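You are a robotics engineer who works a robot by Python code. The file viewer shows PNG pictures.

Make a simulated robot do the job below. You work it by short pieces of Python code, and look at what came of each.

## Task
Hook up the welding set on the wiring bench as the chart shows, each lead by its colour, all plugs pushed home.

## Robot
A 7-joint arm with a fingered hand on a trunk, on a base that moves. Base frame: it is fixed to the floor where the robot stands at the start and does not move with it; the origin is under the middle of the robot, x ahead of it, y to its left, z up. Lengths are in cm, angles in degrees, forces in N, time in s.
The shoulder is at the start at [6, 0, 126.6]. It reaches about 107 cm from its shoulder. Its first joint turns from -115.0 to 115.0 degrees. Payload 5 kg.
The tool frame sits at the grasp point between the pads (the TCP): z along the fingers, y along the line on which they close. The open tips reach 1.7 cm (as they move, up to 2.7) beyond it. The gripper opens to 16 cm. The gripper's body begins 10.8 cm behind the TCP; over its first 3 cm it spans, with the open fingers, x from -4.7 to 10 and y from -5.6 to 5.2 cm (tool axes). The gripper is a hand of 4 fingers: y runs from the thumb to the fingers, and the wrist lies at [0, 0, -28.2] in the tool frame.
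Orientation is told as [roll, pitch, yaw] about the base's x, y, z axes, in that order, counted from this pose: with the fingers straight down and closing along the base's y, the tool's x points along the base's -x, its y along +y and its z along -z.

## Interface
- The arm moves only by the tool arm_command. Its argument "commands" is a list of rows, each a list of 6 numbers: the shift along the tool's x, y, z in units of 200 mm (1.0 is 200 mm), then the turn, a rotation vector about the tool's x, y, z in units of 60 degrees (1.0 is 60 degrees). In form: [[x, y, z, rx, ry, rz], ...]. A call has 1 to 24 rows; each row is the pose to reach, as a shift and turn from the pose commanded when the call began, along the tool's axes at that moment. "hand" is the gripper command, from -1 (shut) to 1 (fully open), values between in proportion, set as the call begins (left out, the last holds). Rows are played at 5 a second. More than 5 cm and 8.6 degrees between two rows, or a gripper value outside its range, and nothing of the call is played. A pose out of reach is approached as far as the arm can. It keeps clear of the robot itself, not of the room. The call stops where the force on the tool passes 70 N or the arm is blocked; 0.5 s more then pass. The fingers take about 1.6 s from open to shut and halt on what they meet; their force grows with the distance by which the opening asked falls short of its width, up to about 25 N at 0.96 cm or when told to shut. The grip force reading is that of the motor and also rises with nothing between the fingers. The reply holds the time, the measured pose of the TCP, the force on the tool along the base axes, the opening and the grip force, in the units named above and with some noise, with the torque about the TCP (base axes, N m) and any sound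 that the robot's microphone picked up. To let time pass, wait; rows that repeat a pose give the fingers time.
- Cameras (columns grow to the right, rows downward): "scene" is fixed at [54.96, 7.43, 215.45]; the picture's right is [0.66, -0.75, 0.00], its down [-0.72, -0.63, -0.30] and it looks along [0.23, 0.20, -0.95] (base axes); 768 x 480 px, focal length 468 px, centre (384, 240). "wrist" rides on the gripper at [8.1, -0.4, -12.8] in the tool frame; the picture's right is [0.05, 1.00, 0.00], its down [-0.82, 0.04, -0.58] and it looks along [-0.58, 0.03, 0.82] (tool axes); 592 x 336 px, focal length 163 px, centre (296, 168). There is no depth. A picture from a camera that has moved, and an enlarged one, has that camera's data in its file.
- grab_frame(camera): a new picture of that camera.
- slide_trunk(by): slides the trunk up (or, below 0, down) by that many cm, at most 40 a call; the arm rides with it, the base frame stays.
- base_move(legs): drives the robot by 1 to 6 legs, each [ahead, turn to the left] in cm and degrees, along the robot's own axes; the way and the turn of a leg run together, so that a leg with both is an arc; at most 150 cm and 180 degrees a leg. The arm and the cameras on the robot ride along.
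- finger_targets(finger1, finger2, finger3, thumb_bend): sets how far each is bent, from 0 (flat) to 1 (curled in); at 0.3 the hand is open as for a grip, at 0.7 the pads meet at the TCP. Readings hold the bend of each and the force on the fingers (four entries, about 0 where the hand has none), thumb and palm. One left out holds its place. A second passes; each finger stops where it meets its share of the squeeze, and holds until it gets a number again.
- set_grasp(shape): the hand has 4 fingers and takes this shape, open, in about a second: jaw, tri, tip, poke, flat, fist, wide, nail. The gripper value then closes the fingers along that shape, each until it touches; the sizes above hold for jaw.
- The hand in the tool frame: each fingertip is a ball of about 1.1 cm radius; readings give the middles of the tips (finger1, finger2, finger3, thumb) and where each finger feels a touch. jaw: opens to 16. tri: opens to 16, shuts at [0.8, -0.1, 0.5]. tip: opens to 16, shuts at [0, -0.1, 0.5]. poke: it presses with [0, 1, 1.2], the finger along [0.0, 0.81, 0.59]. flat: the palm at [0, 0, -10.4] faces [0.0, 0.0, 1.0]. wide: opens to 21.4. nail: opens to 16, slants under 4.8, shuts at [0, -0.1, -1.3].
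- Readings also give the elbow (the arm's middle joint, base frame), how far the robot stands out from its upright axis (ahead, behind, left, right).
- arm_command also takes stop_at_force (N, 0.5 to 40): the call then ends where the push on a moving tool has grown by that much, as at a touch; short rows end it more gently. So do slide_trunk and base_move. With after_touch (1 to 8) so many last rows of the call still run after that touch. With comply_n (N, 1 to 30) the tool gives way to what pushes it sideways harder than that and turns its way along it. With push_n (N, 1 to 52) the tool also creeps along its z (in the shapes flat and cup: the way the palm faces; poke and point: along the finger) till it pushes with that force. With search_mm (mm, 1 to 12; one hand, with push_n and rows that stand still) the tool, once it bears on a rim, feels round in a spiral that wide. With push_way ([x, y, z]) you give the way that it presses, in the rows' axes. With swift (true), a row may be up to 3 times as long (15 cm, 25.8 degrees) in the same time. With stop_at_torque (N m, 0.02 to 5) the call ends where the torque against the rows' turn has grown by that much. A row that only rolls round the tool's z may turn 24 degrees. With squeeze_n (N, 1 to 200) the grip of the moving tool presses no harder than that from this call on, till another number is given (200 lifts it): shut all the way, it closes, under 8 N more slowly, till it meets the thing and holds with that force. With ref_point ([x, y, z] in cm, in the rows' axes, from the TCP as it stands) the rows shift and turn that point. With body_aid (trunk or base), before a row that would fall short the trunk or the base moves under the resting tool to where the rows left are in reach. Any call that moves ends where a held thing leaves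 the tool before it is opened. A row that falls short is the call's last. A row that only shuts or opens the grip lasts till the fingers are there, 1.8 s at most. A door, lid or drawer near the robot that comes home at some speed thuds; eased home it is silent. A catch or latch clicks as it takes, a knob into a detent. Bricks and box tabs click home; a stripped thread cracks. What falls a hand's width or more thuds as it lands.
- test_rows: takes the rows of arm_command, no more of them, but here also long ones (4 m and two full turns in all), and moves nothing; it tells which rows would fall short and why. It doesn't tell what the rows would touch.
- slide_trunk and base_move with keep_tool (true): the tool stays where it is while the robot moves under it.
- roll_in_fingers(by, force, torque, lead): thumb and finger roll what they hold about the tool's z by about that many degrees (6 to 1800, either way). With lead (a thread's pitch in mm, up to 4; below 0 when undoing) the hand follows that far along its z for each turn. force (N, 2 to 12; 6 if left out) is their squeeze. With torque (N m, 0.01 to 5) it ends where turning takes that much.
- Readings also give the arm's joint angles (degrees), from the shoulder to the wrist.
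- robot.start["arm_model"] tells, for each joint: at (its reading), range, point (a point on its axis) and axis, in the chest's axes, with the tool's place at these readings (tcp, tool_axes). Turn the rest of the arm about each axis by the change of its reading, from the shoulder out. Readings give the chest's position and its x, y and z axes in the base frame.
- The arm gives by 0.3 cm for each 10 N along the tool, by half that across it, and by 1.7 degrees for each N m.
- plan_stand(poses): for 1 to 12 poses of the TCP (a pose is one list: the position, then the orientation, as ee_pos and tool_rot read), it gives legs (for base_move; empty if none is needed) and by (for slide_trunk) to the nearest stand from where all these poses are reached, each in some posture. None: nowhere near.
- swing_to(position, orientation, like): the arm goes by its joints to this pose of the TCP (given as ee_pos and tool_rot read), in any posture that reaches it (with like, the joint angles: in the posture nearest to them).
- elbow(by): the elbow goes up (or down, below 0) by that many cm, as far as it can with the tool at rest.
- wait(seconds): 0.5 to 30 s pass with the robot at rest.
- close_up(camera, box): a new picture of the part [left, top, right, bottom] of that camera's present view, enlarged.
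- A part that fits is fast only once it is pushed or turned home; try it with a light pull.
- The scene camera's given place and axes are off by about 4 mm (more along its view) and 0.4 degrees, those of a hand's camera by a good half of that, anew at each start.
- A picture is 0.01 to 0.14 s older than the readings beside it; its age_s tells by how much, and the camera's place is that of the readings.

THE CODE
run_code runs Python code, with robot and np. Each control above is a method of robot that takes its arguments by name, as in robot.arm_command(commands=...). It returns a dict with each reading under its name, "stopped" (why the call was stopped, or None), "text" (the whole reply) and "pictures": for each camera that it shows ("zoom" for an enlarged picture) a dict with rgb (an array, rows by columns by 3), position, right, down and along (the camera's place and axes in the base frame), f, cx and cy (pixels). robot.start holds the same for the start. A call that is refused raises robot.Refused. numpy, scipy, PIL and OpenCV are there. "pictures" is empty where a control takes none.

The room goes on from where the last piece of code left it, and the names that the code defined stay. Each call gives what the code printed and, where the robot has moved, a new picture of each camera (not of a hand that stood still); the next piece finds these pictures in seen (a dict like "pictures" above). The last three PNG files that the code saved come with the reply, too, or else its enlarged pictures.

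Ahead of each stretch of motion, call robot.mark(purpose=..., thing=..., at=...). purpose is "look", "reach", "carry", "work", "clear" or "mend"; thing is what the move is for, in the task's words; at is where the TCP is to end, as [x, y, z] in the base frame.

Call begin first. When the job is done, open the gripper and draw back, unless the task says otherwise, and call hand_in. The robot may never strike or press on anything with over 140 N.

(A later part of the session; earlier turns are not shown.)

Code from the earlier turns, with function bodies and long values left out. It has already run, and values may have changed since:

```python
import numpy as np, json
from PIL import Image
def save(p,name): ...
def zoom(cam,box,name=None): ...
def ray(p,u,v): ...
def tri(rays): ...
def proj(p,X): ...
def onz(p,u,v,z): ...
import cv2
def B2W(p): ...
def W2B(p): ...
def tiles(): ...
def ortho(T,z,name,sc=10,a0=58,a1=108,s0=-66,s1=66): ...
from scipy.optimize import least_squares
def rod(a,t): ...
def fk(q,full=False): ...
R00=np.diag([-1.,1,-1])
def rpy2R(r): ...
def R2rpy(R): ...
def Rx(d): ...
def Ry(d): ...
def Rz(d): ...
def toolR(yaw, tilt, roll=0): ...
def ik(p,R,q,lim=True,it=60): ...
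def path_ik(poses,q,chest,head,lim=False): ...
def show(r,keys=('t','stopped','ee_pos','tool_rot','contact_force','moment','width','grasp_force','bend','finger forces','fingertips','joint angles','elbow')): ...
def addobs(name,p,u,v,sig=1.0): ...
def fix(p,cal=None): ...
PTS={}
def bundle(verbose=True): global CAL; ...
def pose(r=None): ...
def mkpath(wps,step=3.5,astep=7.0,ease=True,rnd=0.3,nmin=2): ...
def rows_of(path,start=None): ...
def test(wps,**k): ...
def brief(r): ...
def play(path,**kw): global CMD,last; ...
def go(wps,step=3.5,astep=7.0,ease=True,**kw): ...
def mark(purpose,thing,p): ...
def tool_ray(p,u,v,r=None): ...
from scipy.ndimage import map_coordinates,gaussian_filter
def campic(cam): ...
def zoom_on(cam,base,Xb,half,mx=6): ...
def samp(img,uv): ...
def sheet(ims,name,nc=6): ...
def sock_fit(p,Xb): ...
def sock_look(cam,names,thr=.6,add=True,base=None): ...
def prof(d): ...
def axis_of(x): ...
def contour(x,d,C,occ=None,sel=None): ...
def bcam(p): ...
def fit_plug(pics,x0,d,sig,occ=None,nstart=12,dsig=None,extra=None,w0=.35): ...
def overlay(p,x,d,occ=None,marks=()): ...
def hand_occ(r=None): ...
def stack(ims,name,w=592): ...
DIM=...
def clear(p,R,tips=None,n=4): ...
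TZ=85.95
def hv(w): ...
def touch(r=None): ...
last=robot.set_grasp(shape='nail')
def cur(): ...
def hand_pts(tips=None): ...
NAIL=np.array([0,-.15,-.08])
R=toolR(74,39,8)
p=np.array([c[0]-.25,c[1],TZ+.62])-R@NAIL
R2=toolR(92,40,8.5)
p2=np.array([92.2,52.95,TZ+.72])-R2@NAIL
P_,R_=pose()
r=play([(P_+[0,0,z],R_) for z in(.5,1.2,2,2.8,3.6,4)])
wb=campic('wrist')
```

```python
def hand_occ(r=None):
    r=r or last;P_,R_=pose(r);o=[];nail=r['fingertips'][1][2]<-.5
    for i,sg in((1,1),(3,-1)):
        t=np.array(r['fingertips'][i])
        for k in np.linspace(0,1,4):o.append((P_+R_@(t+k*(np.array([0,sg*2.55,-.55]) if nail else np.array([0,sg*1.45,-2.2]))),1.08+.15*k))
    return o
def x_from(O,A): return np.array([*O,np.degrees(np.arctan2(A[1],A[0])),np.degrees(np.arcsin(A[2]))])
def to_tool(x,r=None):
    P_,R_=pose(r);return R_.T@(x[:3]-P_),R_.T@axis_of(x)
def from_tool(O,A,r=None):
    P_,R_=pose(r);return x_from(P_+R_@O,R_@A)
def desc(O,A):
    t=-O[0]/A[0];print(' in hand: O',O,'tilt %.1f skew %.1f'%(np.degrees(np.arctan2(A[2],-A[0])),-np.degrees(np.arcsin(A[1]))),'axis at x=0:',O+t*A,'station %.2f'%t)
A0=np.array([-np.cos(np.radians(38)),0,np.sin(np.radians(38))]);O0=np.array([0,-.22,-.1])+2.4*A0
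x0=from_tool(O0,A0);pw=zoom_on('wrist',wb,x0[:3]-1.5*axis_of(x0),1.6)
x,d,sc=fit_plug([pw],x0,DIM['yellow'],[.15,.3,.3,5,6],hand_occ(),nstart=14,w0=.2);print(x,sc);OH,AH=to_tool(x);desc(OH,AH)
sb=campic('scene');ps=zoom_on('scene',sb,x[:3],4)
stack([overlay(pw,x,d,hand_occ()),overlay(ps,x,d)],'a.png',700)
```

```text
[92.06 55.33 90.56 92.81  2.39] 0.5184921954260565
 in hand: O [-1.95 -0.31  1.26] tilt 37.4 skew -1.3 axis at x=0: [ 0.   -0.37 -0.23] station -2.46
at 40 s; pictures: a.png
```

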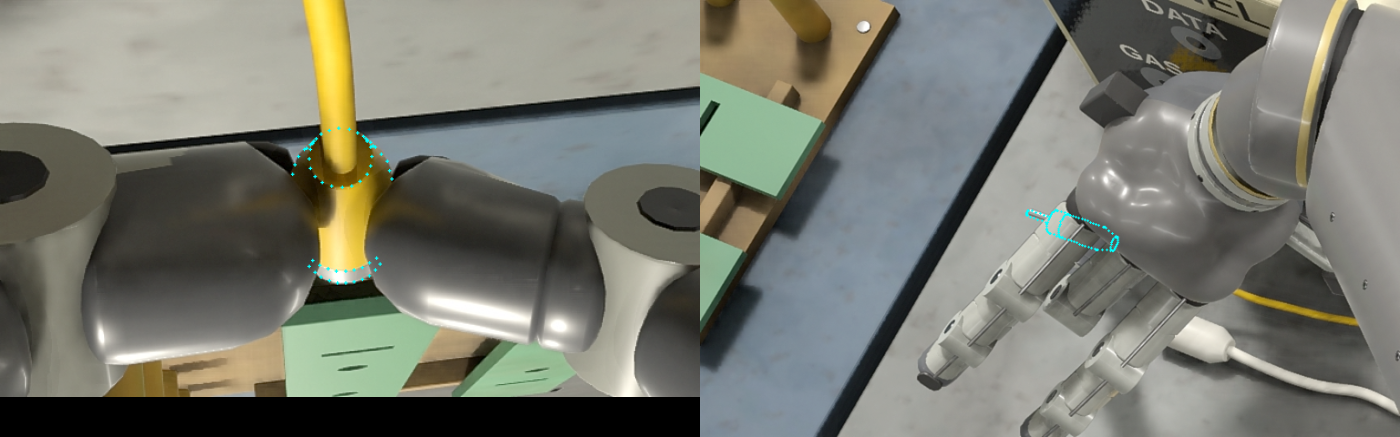

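```python
def hold_pose(O,yaw=0,pitch=0,roll=8,side=1):
    ey=np.array([0,side,0.]);ey=ey-(ey@AH)*AH;ey/=np.linalg.norm(ey);Rh=np.array([AH,ey,np.cross(AH,ey)])
    R=Rz(yaw)@Ry(-pitch)@Rx(roll*side)@Rh
    return np.array(O,float)-R@OH,R
def inhand(col,sig=(.15,.15,.2,3,4),scene=True,name='a.png',nstart=8,extra_ims=()):
    global OH,AH,wb
    wb=campic('wrist');x0=from_tool(OH,AH);d=DIM[col]
    pw=zoom_on('wrist',wb,x0[:3]-(d[2]-d[0])/2*axis_of(x0),1.3+d[3])
    x,d,sc=fit_plug([pw],x0,d,sig,hand_occ(),nstart=nstart,w0=.2);OH,AH=to_tool(x);print('plug',x,'score %.2f'%sc);desc(OH,AH)
    ims=[overlay(pw,x,d,hand_occ())]
    if scene:ims.append(overlay(zoom_on('scene',campic('scene'),x[:3],4),x,d))
    stack(ims+list(extra_ims),name);return x
S=W2B(PTS['J sense']);print(S)
w1=hold_pose([92,52,91.5],50,0);w2=hold_pose(S+[-4.7,0,0],3,-1);clear(*w1);clear(*w2)
mark('carry','yellow lead, left plug',w2[0])
r=go([w1,w2],step=2,astep=6.5,hand=-1,squeeze_n=14);print(touch())
x=inhand('yellow')
```

```text
[101.64  45.49  91.04]
 panel: [(7.19, 'thh1'), (7.69, 'thh2'), (7.99, 'palm3'), (9.56, 'th')]  table: [(4.32, 'f1'), (4.83, 'f2n+'), (4.95, 'thn+'), (5.17, 'thh2'), (5.24, 'th')]
 panel: [(4.09, 'f3'), (5.63, 'f32'), (6.28, 'f2n-'), (6.52, 'thn-')]  table: [(3.95, 'f1'), (4.43, 'f2n+'), (4.55, 'thn+'), (4.78, 'thh2'), (4.84, 'th')]
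t 43.4 stop None | p [94.82 45.75 91.04] z [ 0.59  0.13 -0.8 ] | F [-1.36  0.34  0.1 ] M [ 0.02 -0.01 -0.01] | w 0.3 g 6.0 ff [0.1, 6.0, 0.0, 0.1, 6.0, 0.0] | tips [[2.96, 9.42, 0.48], [-0.05, 1.18, -1.03], [-2.94, 9.38, 0.49], [-0.07, -1.57, -1.42]] | q [-59.5, 64.3, -27.5, 82.4, 10.1, 6.9, -48.6] el [ 51.    31.15 140.21]
['touch: [-, [0.08, 0.49, -0.18], -, [0.2, -0.75, -0.14]]']
plug [97.2  45.49 90.95  1.42 -4.02] score 0.52
 in hand: O [-1.88 -0.33  1.44] tilt 40.4 skew 0.7 axis at x=0: [ 0.   -0.3  -0.16] station -2.47
at 43 s; pictures: scene, wrist, a.png
```

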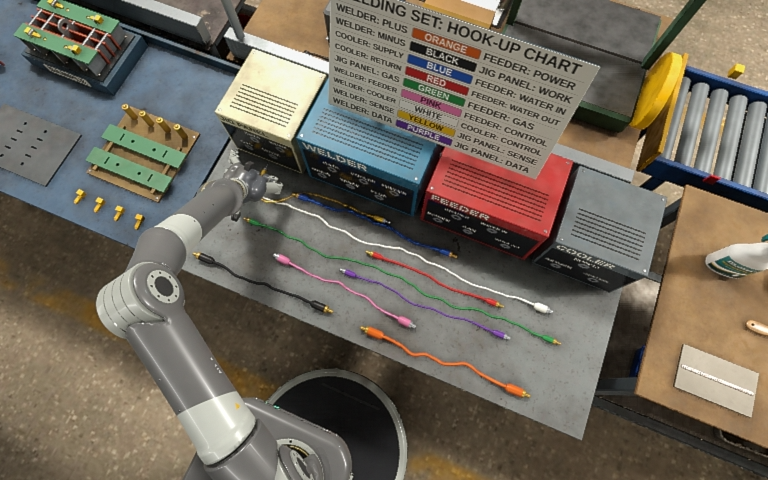

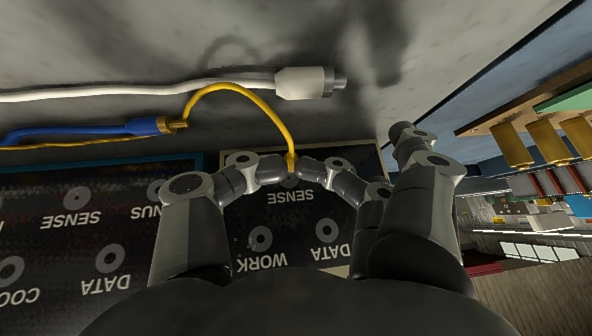

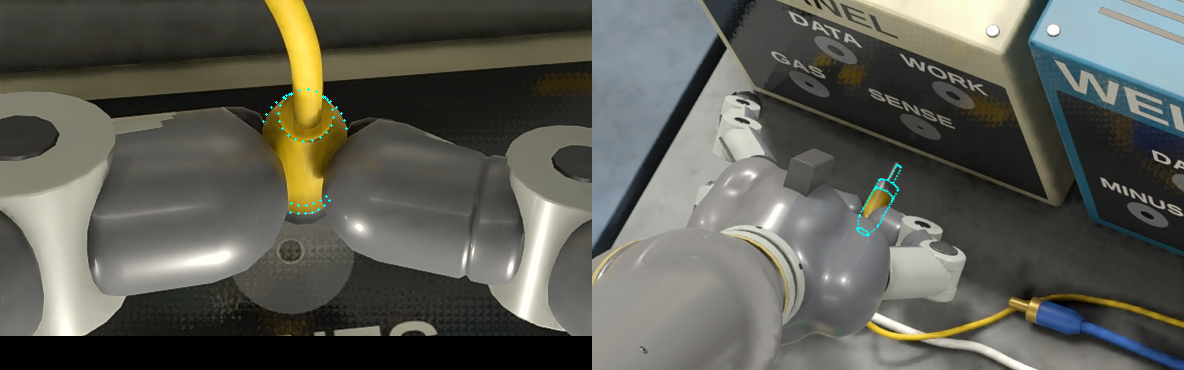

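```python
def inhand(col,sig=(.15,.15,.2,3,4),scene=True,name='a.png',nstart=8,extra_ims=()):
    global OH,AH,wb,sb
    wb=campic('wrist');x0=from_tool(OH,AH);d=DIM[col];occ=hand_occ()
    pw=zoom_on('wrist',wb,x0[:3]-(d[2]-d[0])/2*axis_of(x0),1.3+d[3])
    sb=campic('scene');ps=zoom_on('scene',sb,x0[:3],4);P_,R_=pose()
    occ=occ+[(P_+R_@np.array(c),r) for c,r in[([0,0,-13],4.8),([0,-2.5,-12],3.2),([0,2.5,-12],3.2),([0,0,-19],4.5)]]
    x,d,sc=fit_plug([pw,ps] if scene else [pw],x0,d,sig,occ,nstart=nstart,w0=.2);OH,AH=to_tool(x);print('plug',x,'score %.2f'%sc);desc(OH,AH)
    u,v=np.clip(proj(bcam(ps),x[:3]).astype(int),[192,120],[576,360])
    stack([overlay(pw,x,d,occ),cv2.resize(overlay(ps,x,d,occ)[v-120:v+120,u-192:u+192],None,fx=2,fy=2)]+list(extra_ims),name);return x
mark('work','yellow lead, left plug',pose()[0])
last=robot.finger_targets(finger1=0,finger3=0);brief(last);print(touch())
x=inhand('yellow')
sock_look('wrist',['J sense','J work','J data','W minus','W data','W sense'],base=wb,thr=.55);sock_look('scene',['J sense','J work','J data','J gas'],base=sb);bundle(False);print(W2B(PTS['J sense']))
```

```text
t 44.3 stop None | p [94.8  45.75 91.03] z [ 0.59  0.13 -0.8 ] | F [-0.82 -0.89 -0.4 ] M [0.01 0.02 0.  ] | w 11.82 g 5.4 ff [0.0, 5.6, 0.0, 0.0, 5.6, 0.0] | tips [[3.04, 11.25, -0.62], [-0.05, 1.18, -1.03], [-3.08, 11.27, -0.6], [-0.07, -1.57, -1.42]] | q [-59.5, 64.4, -27.5, 82.4, 10.0, 7.0, -48.6] el [ 51.    31.15 140.21]
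['mean force: [-0.09, -0.1, -0.2]', 'touch: [-, [0.22, 0.44, -0.2], -, [0.23, -0.78, -0.16]]']
plug [97.16 45.59 90.98  2.7  -3.5 ] score 0.54
 in hand: O [-1.88 -0.24  1.4 ] tilt 40.0 skew -0.5 axis at x=0: [-0.   -0.26 -0.18] station -2.46
wrist J sense d [-0.09  0.01] R 1.478 inl 0.51 skip
wrist J work d [-0.03  0.05] R 1.411 inl 0.92 ok
wrist J data d [-0.11  0.06] R 1.420 inl 1.00 ok
wrist W minus d [0.05 0.1 ] R 1.409 inl 0.74 ok
wrist W data d [0.07 0.05] R 1.408 inl 1.00 ok
wrist W sense d [0.13 0.11] R 1.410 inl 0.99 ok
scene J sense d [-0.04 -0.04] R 1.457 inl 0.56 skip
scene J work d [-0.01 -0.01] R 1.435 inl 0.67 ok
scene J data d [-0.07 -0.03] R 1.438 inl 0.77 ok
scene J gas d [-0.02 -0.07] R 1.456 inl 0.53 skip
rms 0.32 {'scene': array([-0.08,  0.18, -0.68, -0.11,  0.03,  0.2 ]), 'wrist': array([ 0.19, -0.03, -0.25, -0.29, -0.06,  0.  ])} []
[101.66  45.38  91.13]
at 44 s; pictures: scene, wrist, a.png
```

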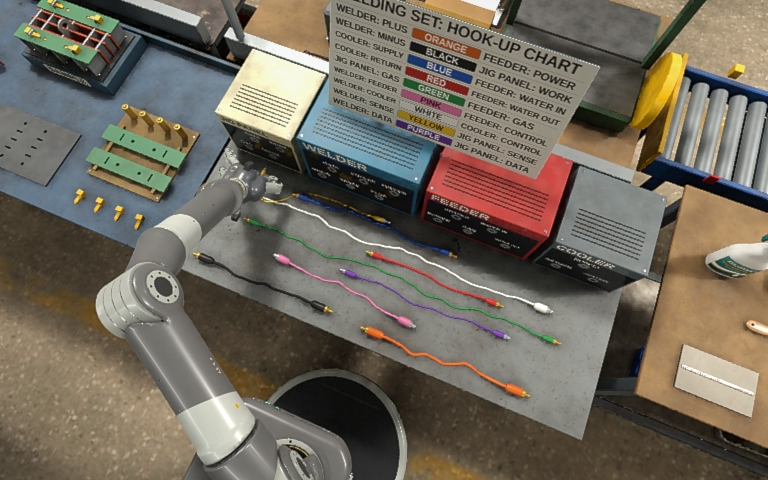

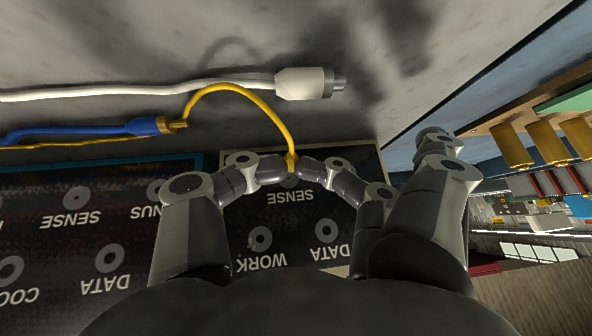

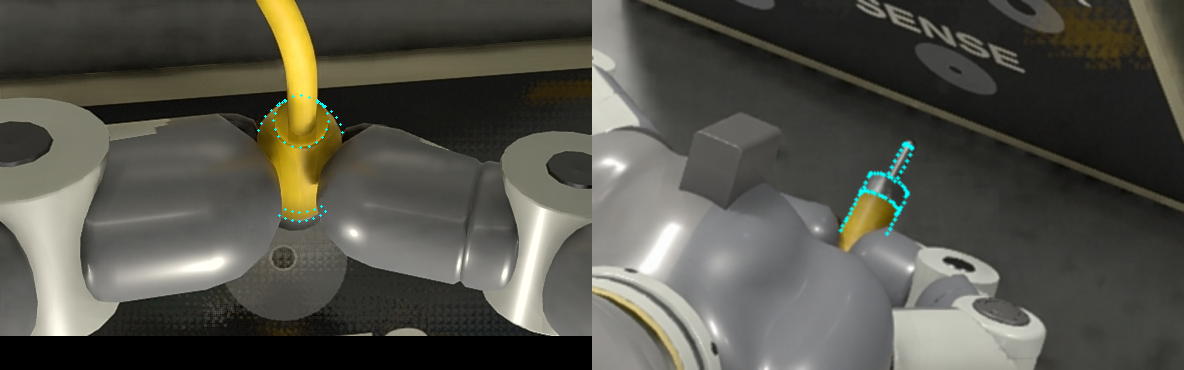

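```python
_fit0=fit_plug
def colour_score(pics,x,d,occ):
    out=[]
    for p in pics:
        c=bcam(p);im=np.asarray(p['rgb'],float);O=x[:3];A=axis_of(x);w=c['position']-O;e1=w-(w@A)*A;e1/=np.linalg.norm(e1);e2=np.cross(A,e1)
        def col(ts):
            P_=np.array([O+t*A+d[3]*(np.cos(f)*e1+np.sin(f)*e2) for t in ts for f in(-.3,0,.3)]);uv=proj(c,P_)
            v=np.stack([samp(im[...,k],uv) for k in range(3)],-1)+8;return np.median(np.c_[v/v.sum(1,keepdims=True)*3,.25*np.log(v.sum(1))],0)
        b=col([-2.1,-1.8,-1.5]);out.append(min(.5,np.linalg.norm(col([-.5,-.35,-.2])-b))-min(.5,np.linalg.norm(col([-1.2,-1.05,-.9])-b)))
    return np.mean(out)
def fit_plug(pics,x0,d,sig,occ=None,nstart=12,dsig=None,extra=None,w0=.35):
    cams=[bcam(p) for p in pics];ims=[np.log(gaussian_filter(np.asarray(p['rgb'],float),(1,1,0))+25)*5.5 for p in pics]
    x0=np.array(x0,float);sig=np.array(sig,float);dd=np.array(d,float);rng=np.random.default_rng(0);best=None
    def edges(x,w):
        E=[]
        for c,im in zip(cams,ims):
            P_,T_,sel=contour(x,dd,c['position'],occ);sc=c['f']/((x[:3]-c['position'])@c['along'])
            if len(P_)<3:continue
            uv=proj(c,P_);tv=proj(c,P_+.01*T_)-uv;nv=np.c_[-tv[:,1],tv[:,0]];nv/=np.linalg.norm(nv,axis=1)[:,None]+1e-12
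            W=np.ceil(max(3,w*sc));o=np.arange(-W,W+.01,.5);G=uv[:,None]+o[None,:,None]*nv[:,None]
            pr=np.stack([samp(im[...,k],G) for k in range(3)],-1);g=np.gradient(pr,axis=1)
            gm=np.linalg.norm(g,axis=2)+2*np.linalg.norm(g-g.mean(2,keepdims=True),axis=2)
            j=(np.sqrt(gm)*np.exp(-.5*(o/W)**2)).argmax(1);st=gm[np.arange(len(j)),j]
            E.append((c,sel,uv+o[j][:,None]*nv,nv,np.minimum(st,.4)/.4,sc,np.minimum(gm[:,len(o)//2-2:len(o)//2+3].max(1),.5)))
        return E
    for s_ in range(nstart):
        x=x0+(rng.normal(size=5)*sig*.7 if s_ else 0)
        for w in((w0,w0*.6,.1,.06) if s_%2==0 else (.1,.08,.06)):
            E=edges(x,w)
            def allres(y):
                e=np.concatenate([wt*((proj(c,contour(y,dd,c['position'],sel=sel)[0])-tg)*nv).sum(1)/sc/(.15*w+.01) for c,sel,tg,nv,wt,sc,_ in E]);e=np.sign(e)*np.sqrt(np.log1p(e*e))*.7
                return np.r_[e,(y-x0)/sig,extra(y) if extra else []]
            x=least_squares(allres,x,x_scale=[.1,.1,.1,3,3],max_nfev=7).x
        E=edges(x,.06);score=np.mean([e[6].mean() for e in E])-.002*(((x-x0)/sig)**2).sum()+.3*colour_score(pics,x,dd,occ)
        if best is None or score>best[0]:best=(score,x)
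    return best[1],dd,best[0]
x=inhand('yellow',nstart=14)
```

```text
plug [97.16 45.47 91.18  1.5  -0.84] score 0.54
 in hand: O [-2.   -0.33  1.23] tilt 37.2 skew 0.3 axis at x=0: [ 0.   -0.31 -0.29] station -2.51
at 44 s; pictures: a.png
```

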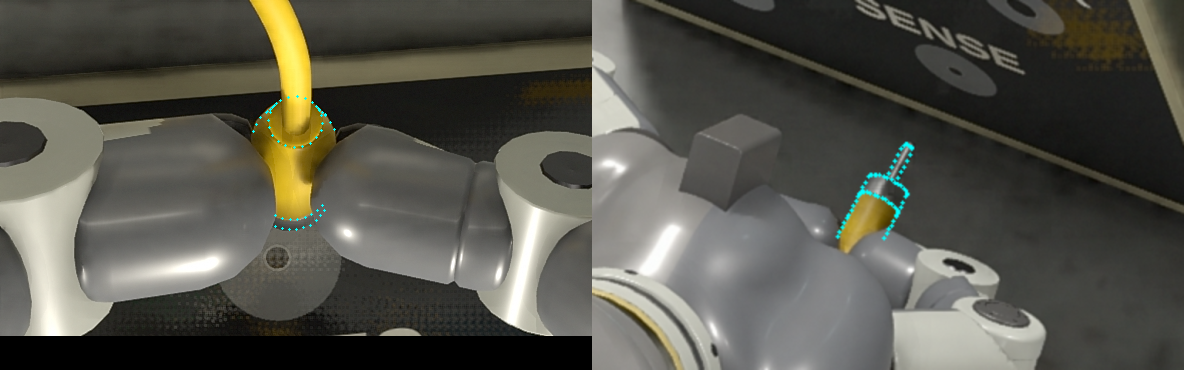

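```python
def tip_pose(S,col,depth,yaw=0,pitch=0,roll=8,side=1):
    A=axis_of([0,0,0,yaw,pitch]);tip=np.array(S)+[depth,0,0]
    if depth>0: tip=tip+(A/A[0]-[1,0,0])*depth*.5
    return hold_pose(tip-DIM[col][0]*A,yaw,pitch,roll,side)
def plugstate(S,col):
    x=from_tool(OH,AH);t=x[:3]+DIM[col][0]*axis_of(x)-S;print(' tip-socket',t,'yaw,pitch',x[3:]);return t
S=W2B(PTS['J sense'])
w=tip_pose(S,'yellow',-.5,3,-1);w2=tip_pose(S,'yellow',1.5,3,-1);clear(*w2)
mark('work','yellow lead, left plug',w2[0])
r=go([w],step=.8,squeeze_n=24);plugstate(S,'yellow')
x=inhand('yellow',sig=(.1,.1,.1,2,2),nstart=4);plugstate(S,'yellow')
```

```text
panel: [(-0.22, 'f3'), (1.22, 'f32'), (1.6, 'f2n-'), (1.76, 'thn-')]  table: [(4.23, 'f1'), (4.48, 'f2n+'), (4.66, 'thn+'), (4.89, 'thh2'), (4.96, 'th')]
t 45.7 stop None | p [97.24 45.56 91.16] z [ 0.59  0.14 -0.8 ] | F [ 0.98  0.1  -1.1 ] M [ 0.04  0.01 -0.01] | w 13.13 g 6.0 ff [0.0, 5.6, 0.1, 0.0, 5.5, 0.0] | tips [[3.01, 12.7, -1.62], [-0.05, 1.18, -1.03], [-3.05, 12.62, -1.54], [-0.07, -1.57, -1.42]] | q [-55.3, 65.5, -25.1, 77.6, 7.7, 9.4, -51.5] el [ 53.29  29.91 139.52]
 tip-socket [-0.56  0.01  0.15] yaw,pitch [ 2.6  -0.98]
plug [99.69 45.42 91.14  2.99  0.11] score 0.54
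 in hand: O [-1.98 -0.26  1.44] tilt 36.2 skew -0.2 axis at x=0: [-0.   -0.27 -0.01] station -2.45
 tip-socket [-0.47  0.12  0.01] yaw,pitch [2.99 0.11]
at 46 s; pictures: scene, wrist, a.png
```

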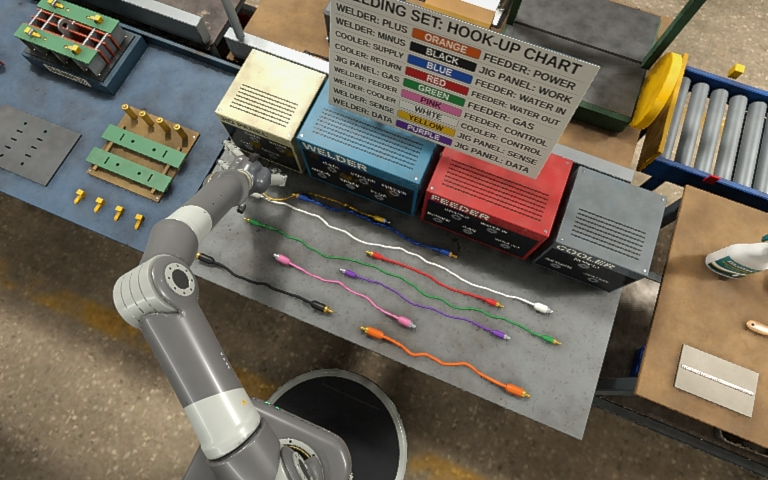

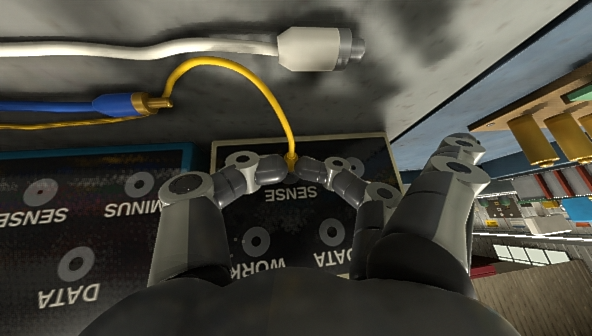

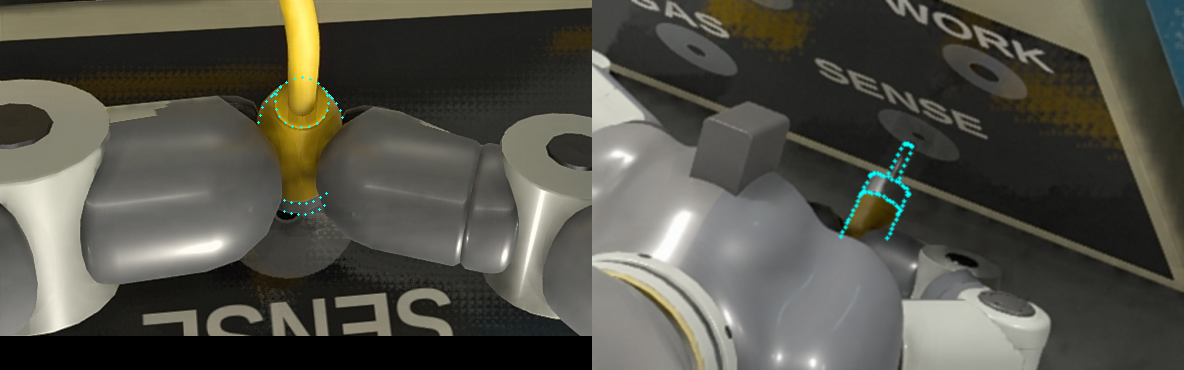

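```python
def steps(S,col,depths,yaw,pitch,roll=8,side=1): return [tip_pose(S,col,d_,yaw,pitch,roll,side) for d_ in depths]
r=play(steps(S,'yellow',[-.35,-.2,-.05,.1,.25,.4,.6,.8,1.0,1.2,1.4,1.6,1.8],3,-.5),stop_at_force=4);print(touch());plugstate(S,'yellow')
x=inhand('yellow',sig=(.2,.1,.1,3,3),nstart=6);plugstate(S,'yellow')
```

```text
t 48.8 stop None | p [99.49 45.41 91.15] z [ 0.58  0.14 -0.81] | F [-0.76 -0.06  0.  ] M [ 0.04 -0.01  0.03] | w 13.12 g 5.5 ff [0.0, 6.1, 0.0, 0.0, 5.6, 0.0] | tips [[3.01, 12.7, -1.62], [-0.05, 1.18, -1.03], [-3.05, 12.62, -1.54], [-0.07, -1.57, -1.42]] | q [-52.1, 66.9, -23.4, 73.0, 6.0, 12.3, -53.8] el [ 55.05  29.15 138.31]
['touch: [-, [0.39, 0.5, -0.08], -, [0.52, -0.69, -0.16]]']
 tip-socket [ 1.78  0.   -0.04] yaw,pitch [ 3.41 -0.51]
plug [101.74  45.32  91.08   5.99  -0.91] score 0.27
 in hand: O [-1.8  -0.22  1.35] tilt 36.9 skew -2.7 axis at x=0: [ 0.   -0.33 -0.01] station -2.25
 tip-socket [ 1.58  0.1  -0.08] yaw,pitch [ 5.99 -0.91]
at 49 s; pictures: scene, wrist, a.png
```

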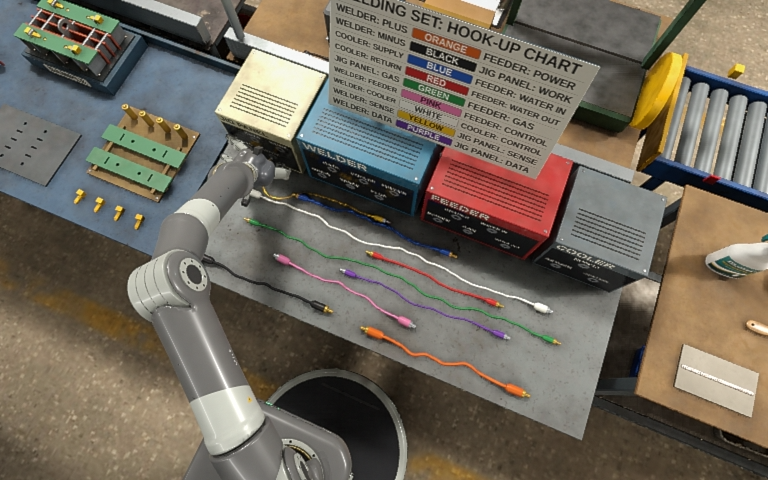

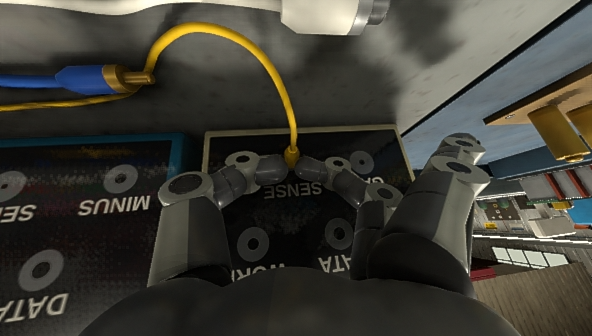

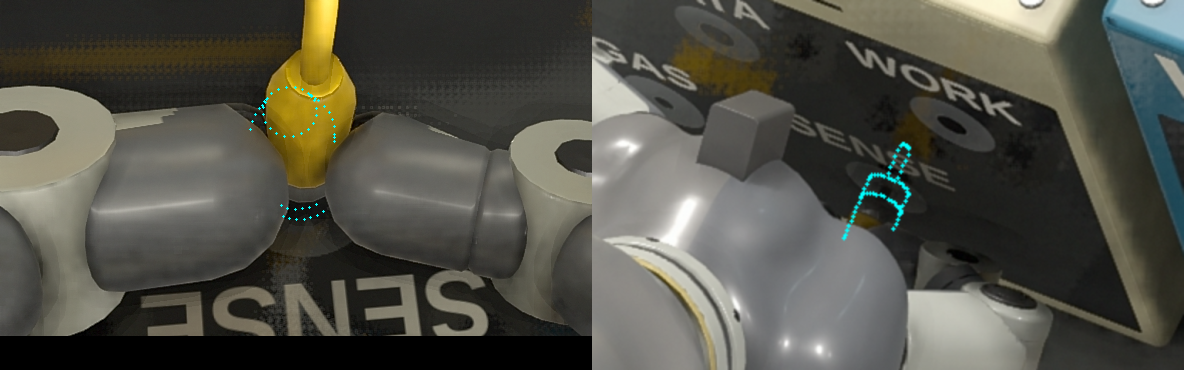

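```python
xs=[]
P_,R_=pose();occ=hand_occ()+[(P_+R_@np.array(c),r) for c,r in[([0,0,-13],4.8),([0,-2.5,-12],3.2),([0,2.5,-12],3.2),([0,0,-19],4.5)]]
pw=zoom_on('wrist',wb,S+[-3,0,0],2.2);ps=zoom_on('scene',sb,S+[-1.5,0,0],3)
for dep in(-1.5,-1.0,-.5):
    x,d,sc=fit_plug([pw,ps],[S[0]+dep,S[1],S[2],0,0],DIM['yellow'],[.3,.1,.1,3,3],occ,nstart=6,w0=.2);print(x,x[:3]-S,sc);xs.append((sc,x))
x=max(xs,key=lambda t:t[0])[1];OH,AH=to_tool(x);desc(OH,AH)
u,v=proj(bcam(ps),S+[-1,0,0]).astype(int)
raw=cv2.resize((255*(np.asarray(ps['rgb'])[v-60:v+60,u-96:u+96]/255)**.5).astype(np.uint8),None,fx=4,fy=4,interpolation=cv2.INTER_CUBIC)
stack([overlay(pw,x,d,occ),cv2.resize(overlay(ps,x,d,occ,marks=[S])[v-60:v+60,u-96:u+96],None,fx=4,fy=4)],'a.png');Image.fromarray(raw).save('b.png')
```

```text
[100.29  45.37  90.95   3.18  -4.43] [-1.36 -0.01 -0.19] 0.4653540562897094
[100.57  45.3   91.15   0.99   1.72] [-1.08 -0.09  0.02] 0.5418700708216705
[101.05  45.36  91.     0.62   1.75] [-0.6  -0.02 -0.13] 0.4447343866993508
 in hand: O [-0.89 -0.18  0.61] tilt 33.7 skew 1.9 axis at x=0: [ 0.   -0.14  0.02] station -1.07
at 49 s; pictures: a.png, b.png
```

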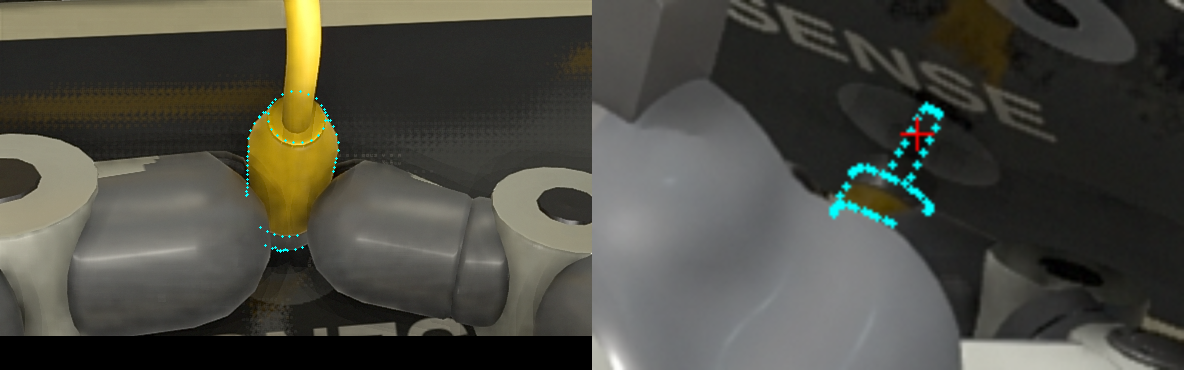

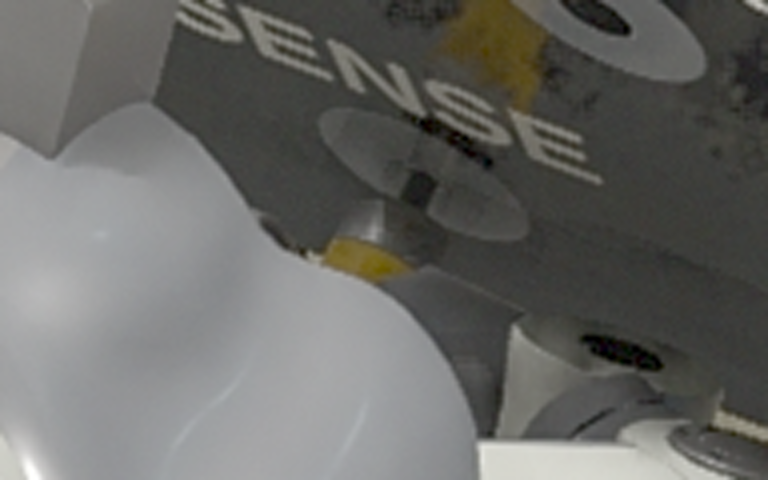

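```python
def insock(S,col,deps,name='a.png',sig=(.25,.08,.08,3,4),nstart=5,scene=True):
    global OH,AH,wb,sb
    wb=campic('wrist');sb=campic('scene');d=DIM[col]
    P_,R_=pose();occ=hand_occ()+[(P_+R_@np.array(c),r) for c,r in[([0,0,-13],5.2),([0,-2.5,-12],3.6),([0,2.5,-12],3.6),([0,0,-19],4.5)]]
    pw=zoom_on('wrist',wb,S+[-d[2]/2-.8,0,0],1.5+d[3]);ps=zoom_on('scene',sb,S+[-1.5,0,0],3);xs=[]
    for dep in deps:
        x,d,sc=fit_plug([pw,ps] if scene else [pw],[S[0]-d[0]+dep,S[1],S[2],0,0],d,sig,occ,nstart=nstart,w0=.2);xs.append((sc,x))
    sc,x=max(xs,key=lambda t:t[0]);OH,AH=to_tool(x);print('gap %.2f'%(S[0]-x[0]),'score %.2f'%sc,[(round(S[0]-b[0],2),round(a,2)) for a,b in xs]);plugstate(S,col);desc(OH,AH)
    u,v=np.clip(proj(bcam(ps),S+[-1.5,0,0]).astype(int),[112,70],[656,410])
    im=cv2.resize((255*(np.asarray(ps['rgb'])[v-70:v+70,u-112:u+112]/255)**.55).astype(np.uint8),None,fx=3,fy=3,interpolation=cv2.INTER_CUBIC)
    for a,b in (proj(bcam(ps),contour(x,d,bcam(ps)['position'],occ)[0][::2])-[u-112,v-70])*3:cv2.circle(im,(int(a),int(b)),1,(0,255,255),-1)
    stack([overlay(pw,x,d,occ),im],name);return x
P_,R_=pose()
mark('mend','yellow lead, left plug',P_+[0,0,-.4])
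r=play([(P_+[0,0,z],R_) for z in(-.15,-.3,-.4,-.4,-.4,-.4)]);print(touch())
x=insock(S,'yellow',[.4],sig=(.25,.08,.2,3,7),nstart=10)
```

```text
t 50.0 stop None | p [99.52 45.36 90.97] z [ 0.58  0.14 -0.8 ] | F [-1.68  1.29  2.8 ] M [-0.03 -0.01  0.  ] | w 13.05 g 6.5 ff [0.0, 7.1, 0.0, 0.0, 4.9, 0.0] | tips [[3.01, 12.7, -1.62], [-0.05, 1.18, -1.03], [-3.05, 12.62, -1.54], [0.01, -1.61, -1.51]] | q [-51.9, 67.1, -23.3, 72.9, 6.0, 12.0, -53.7] el [ 55.14  28.85 138.37]
['mean force: [-1.75, 1.27, 3.37]', 'touch: [-, [0.22, 0.55, -0.1], -, [0.63, -0.69, -0.34]]']
gap 1.03 score 0.55 [(np.float64(1.03), np.float64(0.55))]
 tip-socket [ 0.46 -0.    0.01] yaw,pitch [3.19 3.33]
 in hand: O [-0.95 -0.11  0.56] tilt 32.6 skew -0.4 axis at x=0: [ 0.   -0.12 -0.04] station -1.12
at 50 s; pictures: scene, wrist, a.png
```

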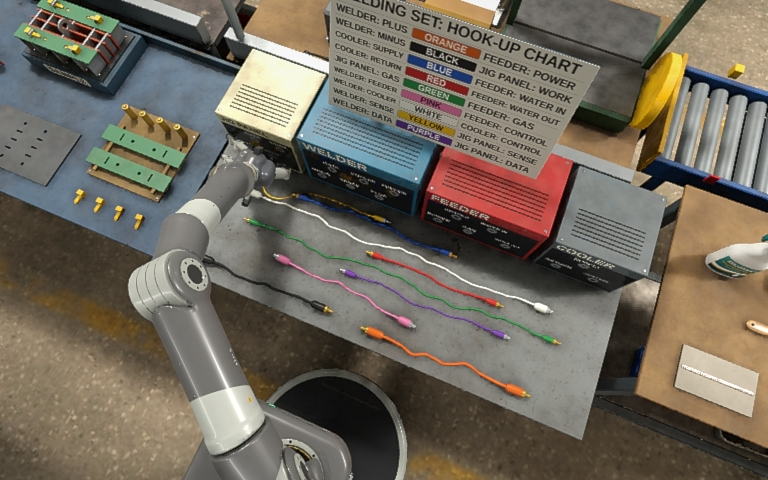

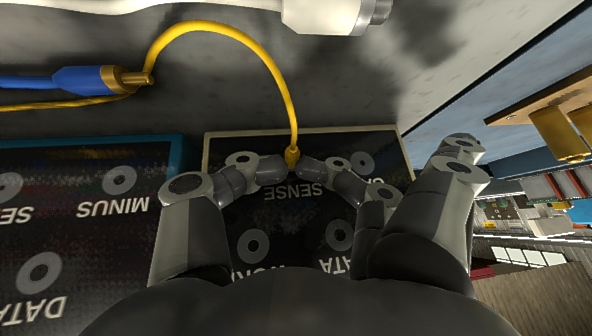

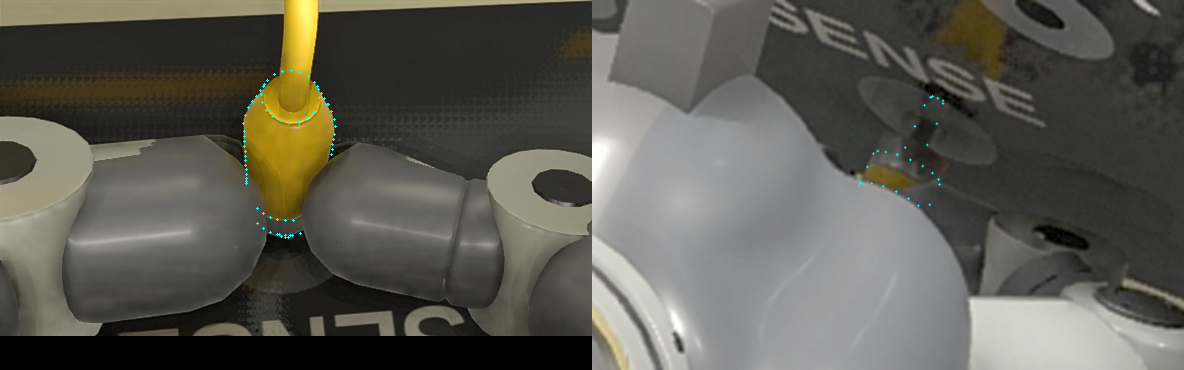

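```python
P_,R_=pose()
mark('mend','yellow lead, left plug',P_+[0,0,-.6])
r=play([(P_+[0,0,z],R_) for z in(0,0,0,-.15,-.3,-.45,-.45,-.45,-.45)],hand=-1,squeeze_n=1.5);print(touch())
x=insock(S,'yellow',[.4],sig=(.25,.08,.2,3,8),nstart=10)
```

```text
t 51.9 stop None | p [99.52 45.5  90.56] z [ 0.58  0.15 -0.8 ] | F [-1.62  1.8   5.4 ] M [ 0.07 -0.07  0.23] | w 0.48 g 1.8 ff [0.1, 5.3, 1.8, 0.0, 2.5, 0.0] | tips [[3.02, 12.12, -1.23], [0.06, 1.31, -1.07], [-2.96, 12.01, -1.04], [-0.02, -1.61, -1.34]] | q [-51.7, 67.4, -22.9, 72.9, 6.0, 11.2, -53.8] el [ 55.23  28.82 137.82]
['mean force: [-1.83, 0.8, 5.98]', 'touch: [-, [0.01, 0.51, -0.51], [-3.79, 12.01, -0.57], [0.08, -0.72, -0.49]]']
gap 1.19 score 0.48 [(np.float64(1.19), np.float64(0.48))]
 tip-socket [ 0.3  -0.11  0.18] yaw,pitch [1.79 5.37]
 in hand: O [-1.13 -0.24  0.02] tilt 30.5 skew 1.0 axis at x=0: [ 0.   -0.22 -0.65] station -1.31
at 52 s; pictures: scene, wrist, a.png
```

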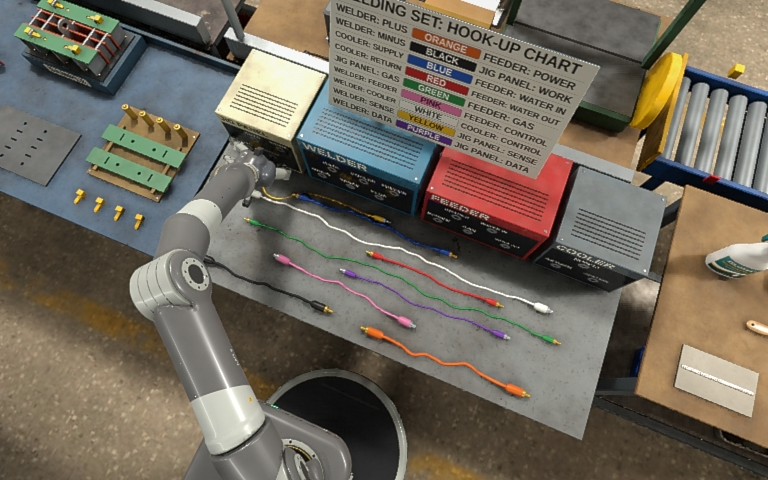

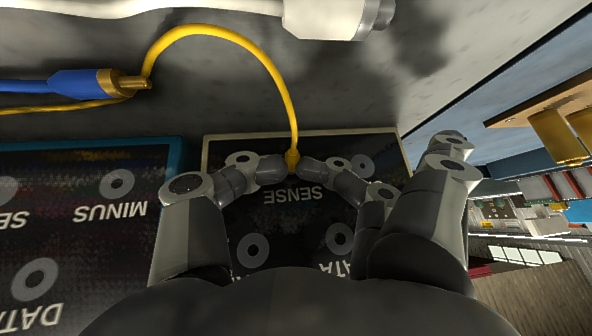

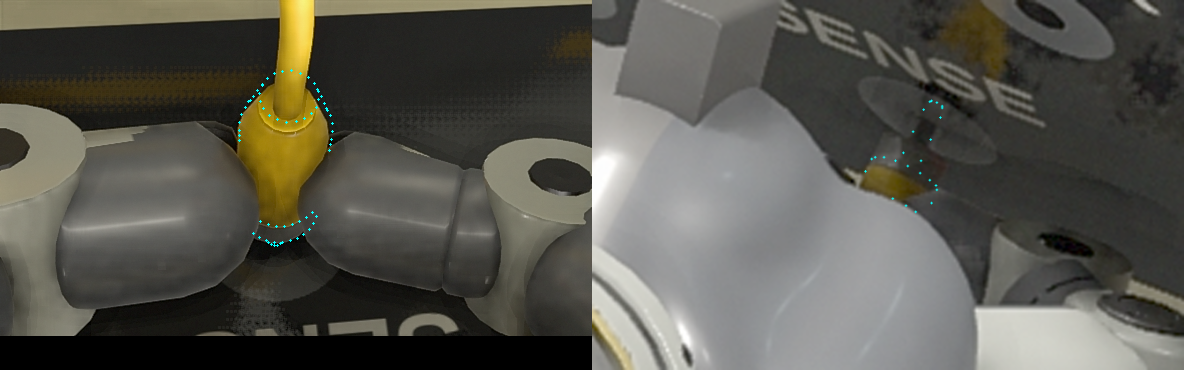

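```python
PAD=np.array([0,-.15,.5])
def pad_pose(S,back,dz=0,yaw=1,tilt=37,roll=6,side=1):
    R=Rz(yaw*side)@Rx(roll*side)@Ry(-tilt)@R00@(np.eye(3) if side==1 else Rz(180))
    return np.array(S)+[-back,0,dz]-R@PAD,R
w=pad_pose(S,1.05+2.6,-.1)
P_,R_=cur()
mark('mend','yellow lead, left plug',w[0])
r=play([(P_+[0,0,.15],R_),(P_+[0,0,.3],R_),(P_+(w[0]-P_)*.3+[0,0,.2],w[1]),(P_+(w[0]-P_)*.7,w[1]),w],hand=hv(2.3),squeeze_n=20)
last=robot.finger_targets(finger1=0,finger3=0,finger2=.645,thumb_bend=.645);brief(last);print(touch())
x=insock(S,'yellow',[.4],sig=(.25,.08,.2,3,5),nstart=8)
```

```text
t 53.3 stop None | p [97.6  45.51 91.32] z [ 0.59  0.1  -0.8 ] | F [ 0.6   0.54 -0.5 ] M [ 0.01 -0.01  0.01] | w 2.39 g 0.0 ff [0.0, 0.0, 0.0, 0.0, 0.1, 0.0] | tips [[3.0, 12.44, -1.5], [-0.04, 2.21, -1.18], [-3.0, 12.47, -1.56], [-0.02, -2.44, -1.35]] | q [-57.9, 66.9, -28.7, 75.9, 6.9, 12.9, -49.1] el [ 52.41  31.09 138.77]
t 54.6 stop None | p [97.59 45.55 91.34] z [ 0.59  0.1  -0.8 ] | F [-0.35 -0.41  1.1 ] M [ 0.01  0.01 -0.01] | w 12.97 g 0.1 ff [0.0, 0.6, 0.1, 0.0, 0.2, 0.0] | tips [[2.99, 12.6, -1.72], [0.0, 0.86, -0.67], [-2.94, 12.57, -1.66], [0.06, -1.49, -0.63]] | q [-57.9, 66.9, -28.8, 75.9, 6.9, 13.0, -49.1] el [ 52.41  31.09 138.77]
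['mean force: [0.14, -0.08, -0.13]', 'touch: [-, [-0.03, 0.29, 0.39], -, -]']
gap 1.32 score 0.42 [(np.float64(1.32), np.float64(0.42))]
 tip-socket [ 0.18  0.02 -0.15] yaw,pitch [1.27 0.01]
 in hand: O [-2.01 -0.25  1.89] tilt 36.4 skew -0.4 axis at x=0: [ 0.   -0.27  0.41] station -2.50
at 55 s; pictures: scene, wrist, a.png
```

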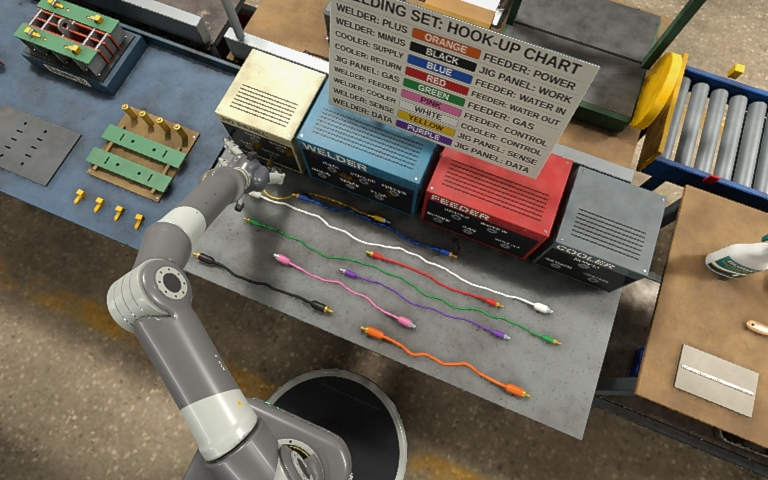

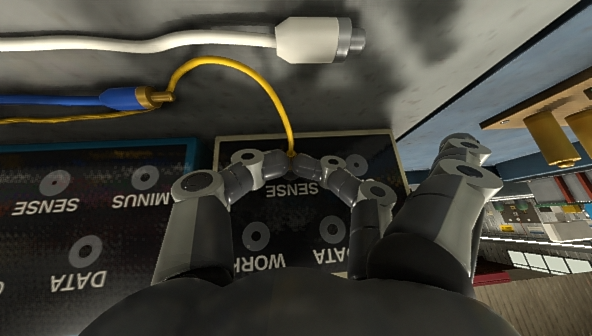

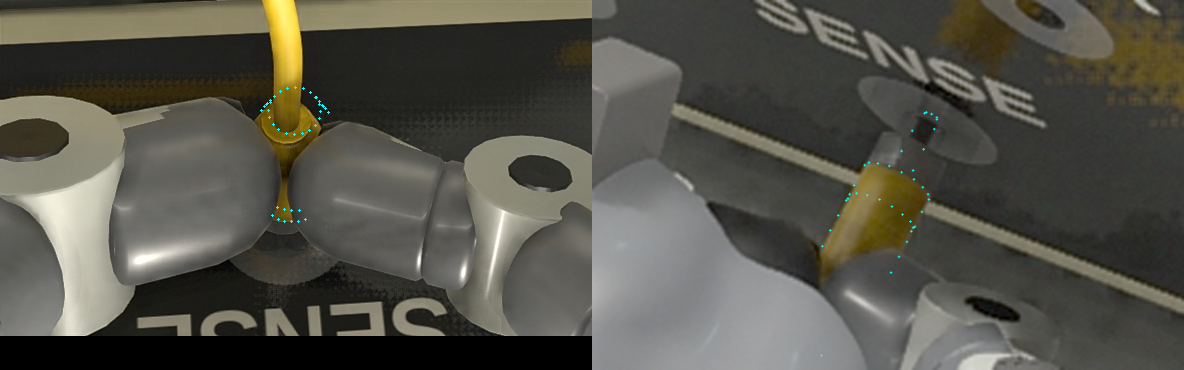

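```python
last=robot.wait(seconds=1.2);brief(last);print(touch())
x=insock(S,'yellow',[.5,.9],sig=(.25,.08,.1,3,4),nstart=6)
```

```text
t 55.8 stop None | p [97.63 45.49 91.32] z [ 0.59  0.1  -0.8 ] | F [ 1.49 -0.28  0.3 ] M [-0.02 -0.03  0.03] | w 13.25 g 0.4 ff [0.0, 0.1, 0.1, 0.1, 0.0, 0.1] | tips [[2.99, 12.6, -1.72], [0.02, 2.03, 0.33], [-2.94, 12.57, -1.66], [-0.1, -1.65, -0.26]] | q [-57.9, 66.9, -28.8, 75.9, 6.9, 13.0, -49.1] el [ 52.41  31.09 138.77]
['mean force: [-0.47, 0.26, 0.88]']
gap 0.66 score 0.54 [(np.float64(0.74), np.float64(0.53)), (np.float64(0.66), np.float64(0.54))]
 tip-socket [ 0.83  0.02 -0.01] yaw,pitch [1.6  3.16]
 in hand: O [-2.55 -0.22  2.21] tilt 33.3 skew -1.0 axis at x=0: [ 0.   -0.27  0.53] station -3.06
at 56 s; pictures: scene, wrist, a.png
```

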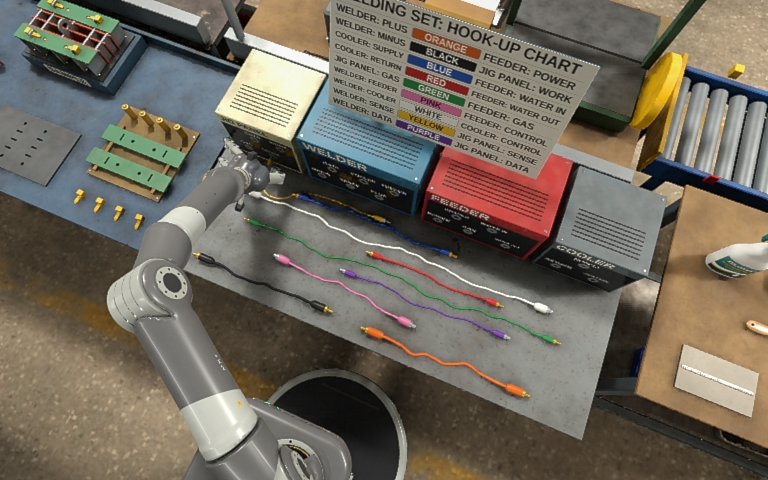

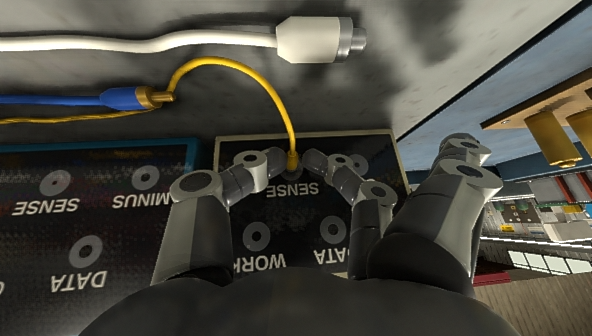

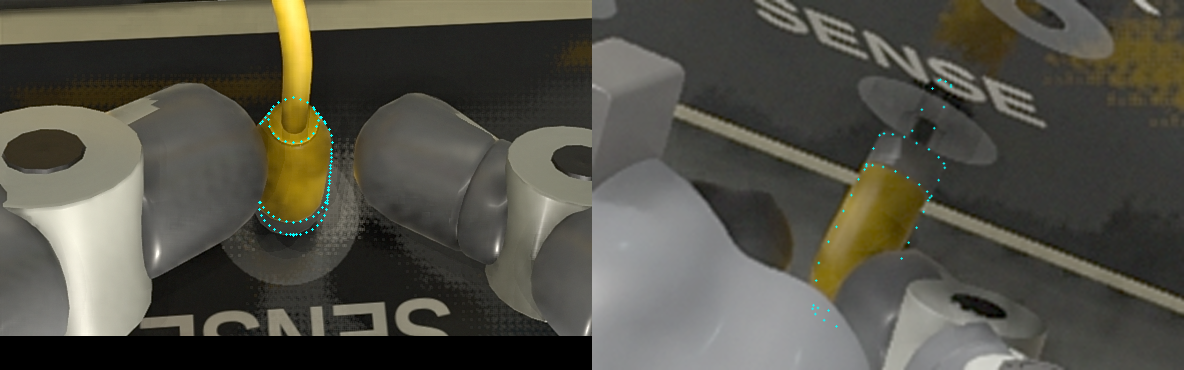

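```python
P_,R_=cur()
mark('work','yellow lead, left plug',P_+[1.2,0,0])
r=play([(P_+[.15,-.03,0],R_),(P_+[.3,-.06,0],R_),(P_+[.4,-.08,0],R_)])
last=robot.finger_targets(finger2=.8,thumb_bend=.8);brief(last);print(touch())
wb=campic('wrist');save(zoom_on('wrist',wb,S+[-2.6,0,0],2.2),'a.png')
```

```text
t 56.7 stop None | p [97.92 45.33 91.34] z [ 0.59  0.1  -0.8 ] | F [ 0.   -0.95  0.  ] M [ 0.02  0.   -0.01] | w 14.02 g 0.0 ff [0.0, 0.0, 0.0, 0.0, 0.0, 0.1] | tips [[2.99, 12.6, -1.72], [0.0, 2.33, 0.75], [-2.94, 12.57, -1.66], [0.04, -2.5, 0.46]] | q [-57.4, 67.2, -28.6, 75.2, 6.8, 13.3, -49.3] el [ 52.41  30.94 138.53]
t 57.7 stop None | p [97.96 45.26 91.26] z [ 0.59  0.1  -0.8 ] | F [ 0.96 -3.48  0.  ] M [ 0.03 -0.03  0.04] | w 12.64 g 11.9 ff [0.1, 10.4, 0.0, 0.0, 13.1, 0.0] | tips [[2.99, 12.6, -1.72], [-0.04, 1.9, 0.48], [-2.94, 12.57, -1.66], [-0.01, -1.1, 0.01]] | q [-57.3, 67.1, -28.5, 75.4, 6.7, 13.2, -49.4] el [ 52.53  30.96 138.52]
['mean force: [1.2, -1.27, 0.07]', 'touch: [-, [-0.05, 1.09, 0.37], -, [-0.06, -0.12, 0.23]]']
at 58 s; pictures: scene, wrist, a.png
```

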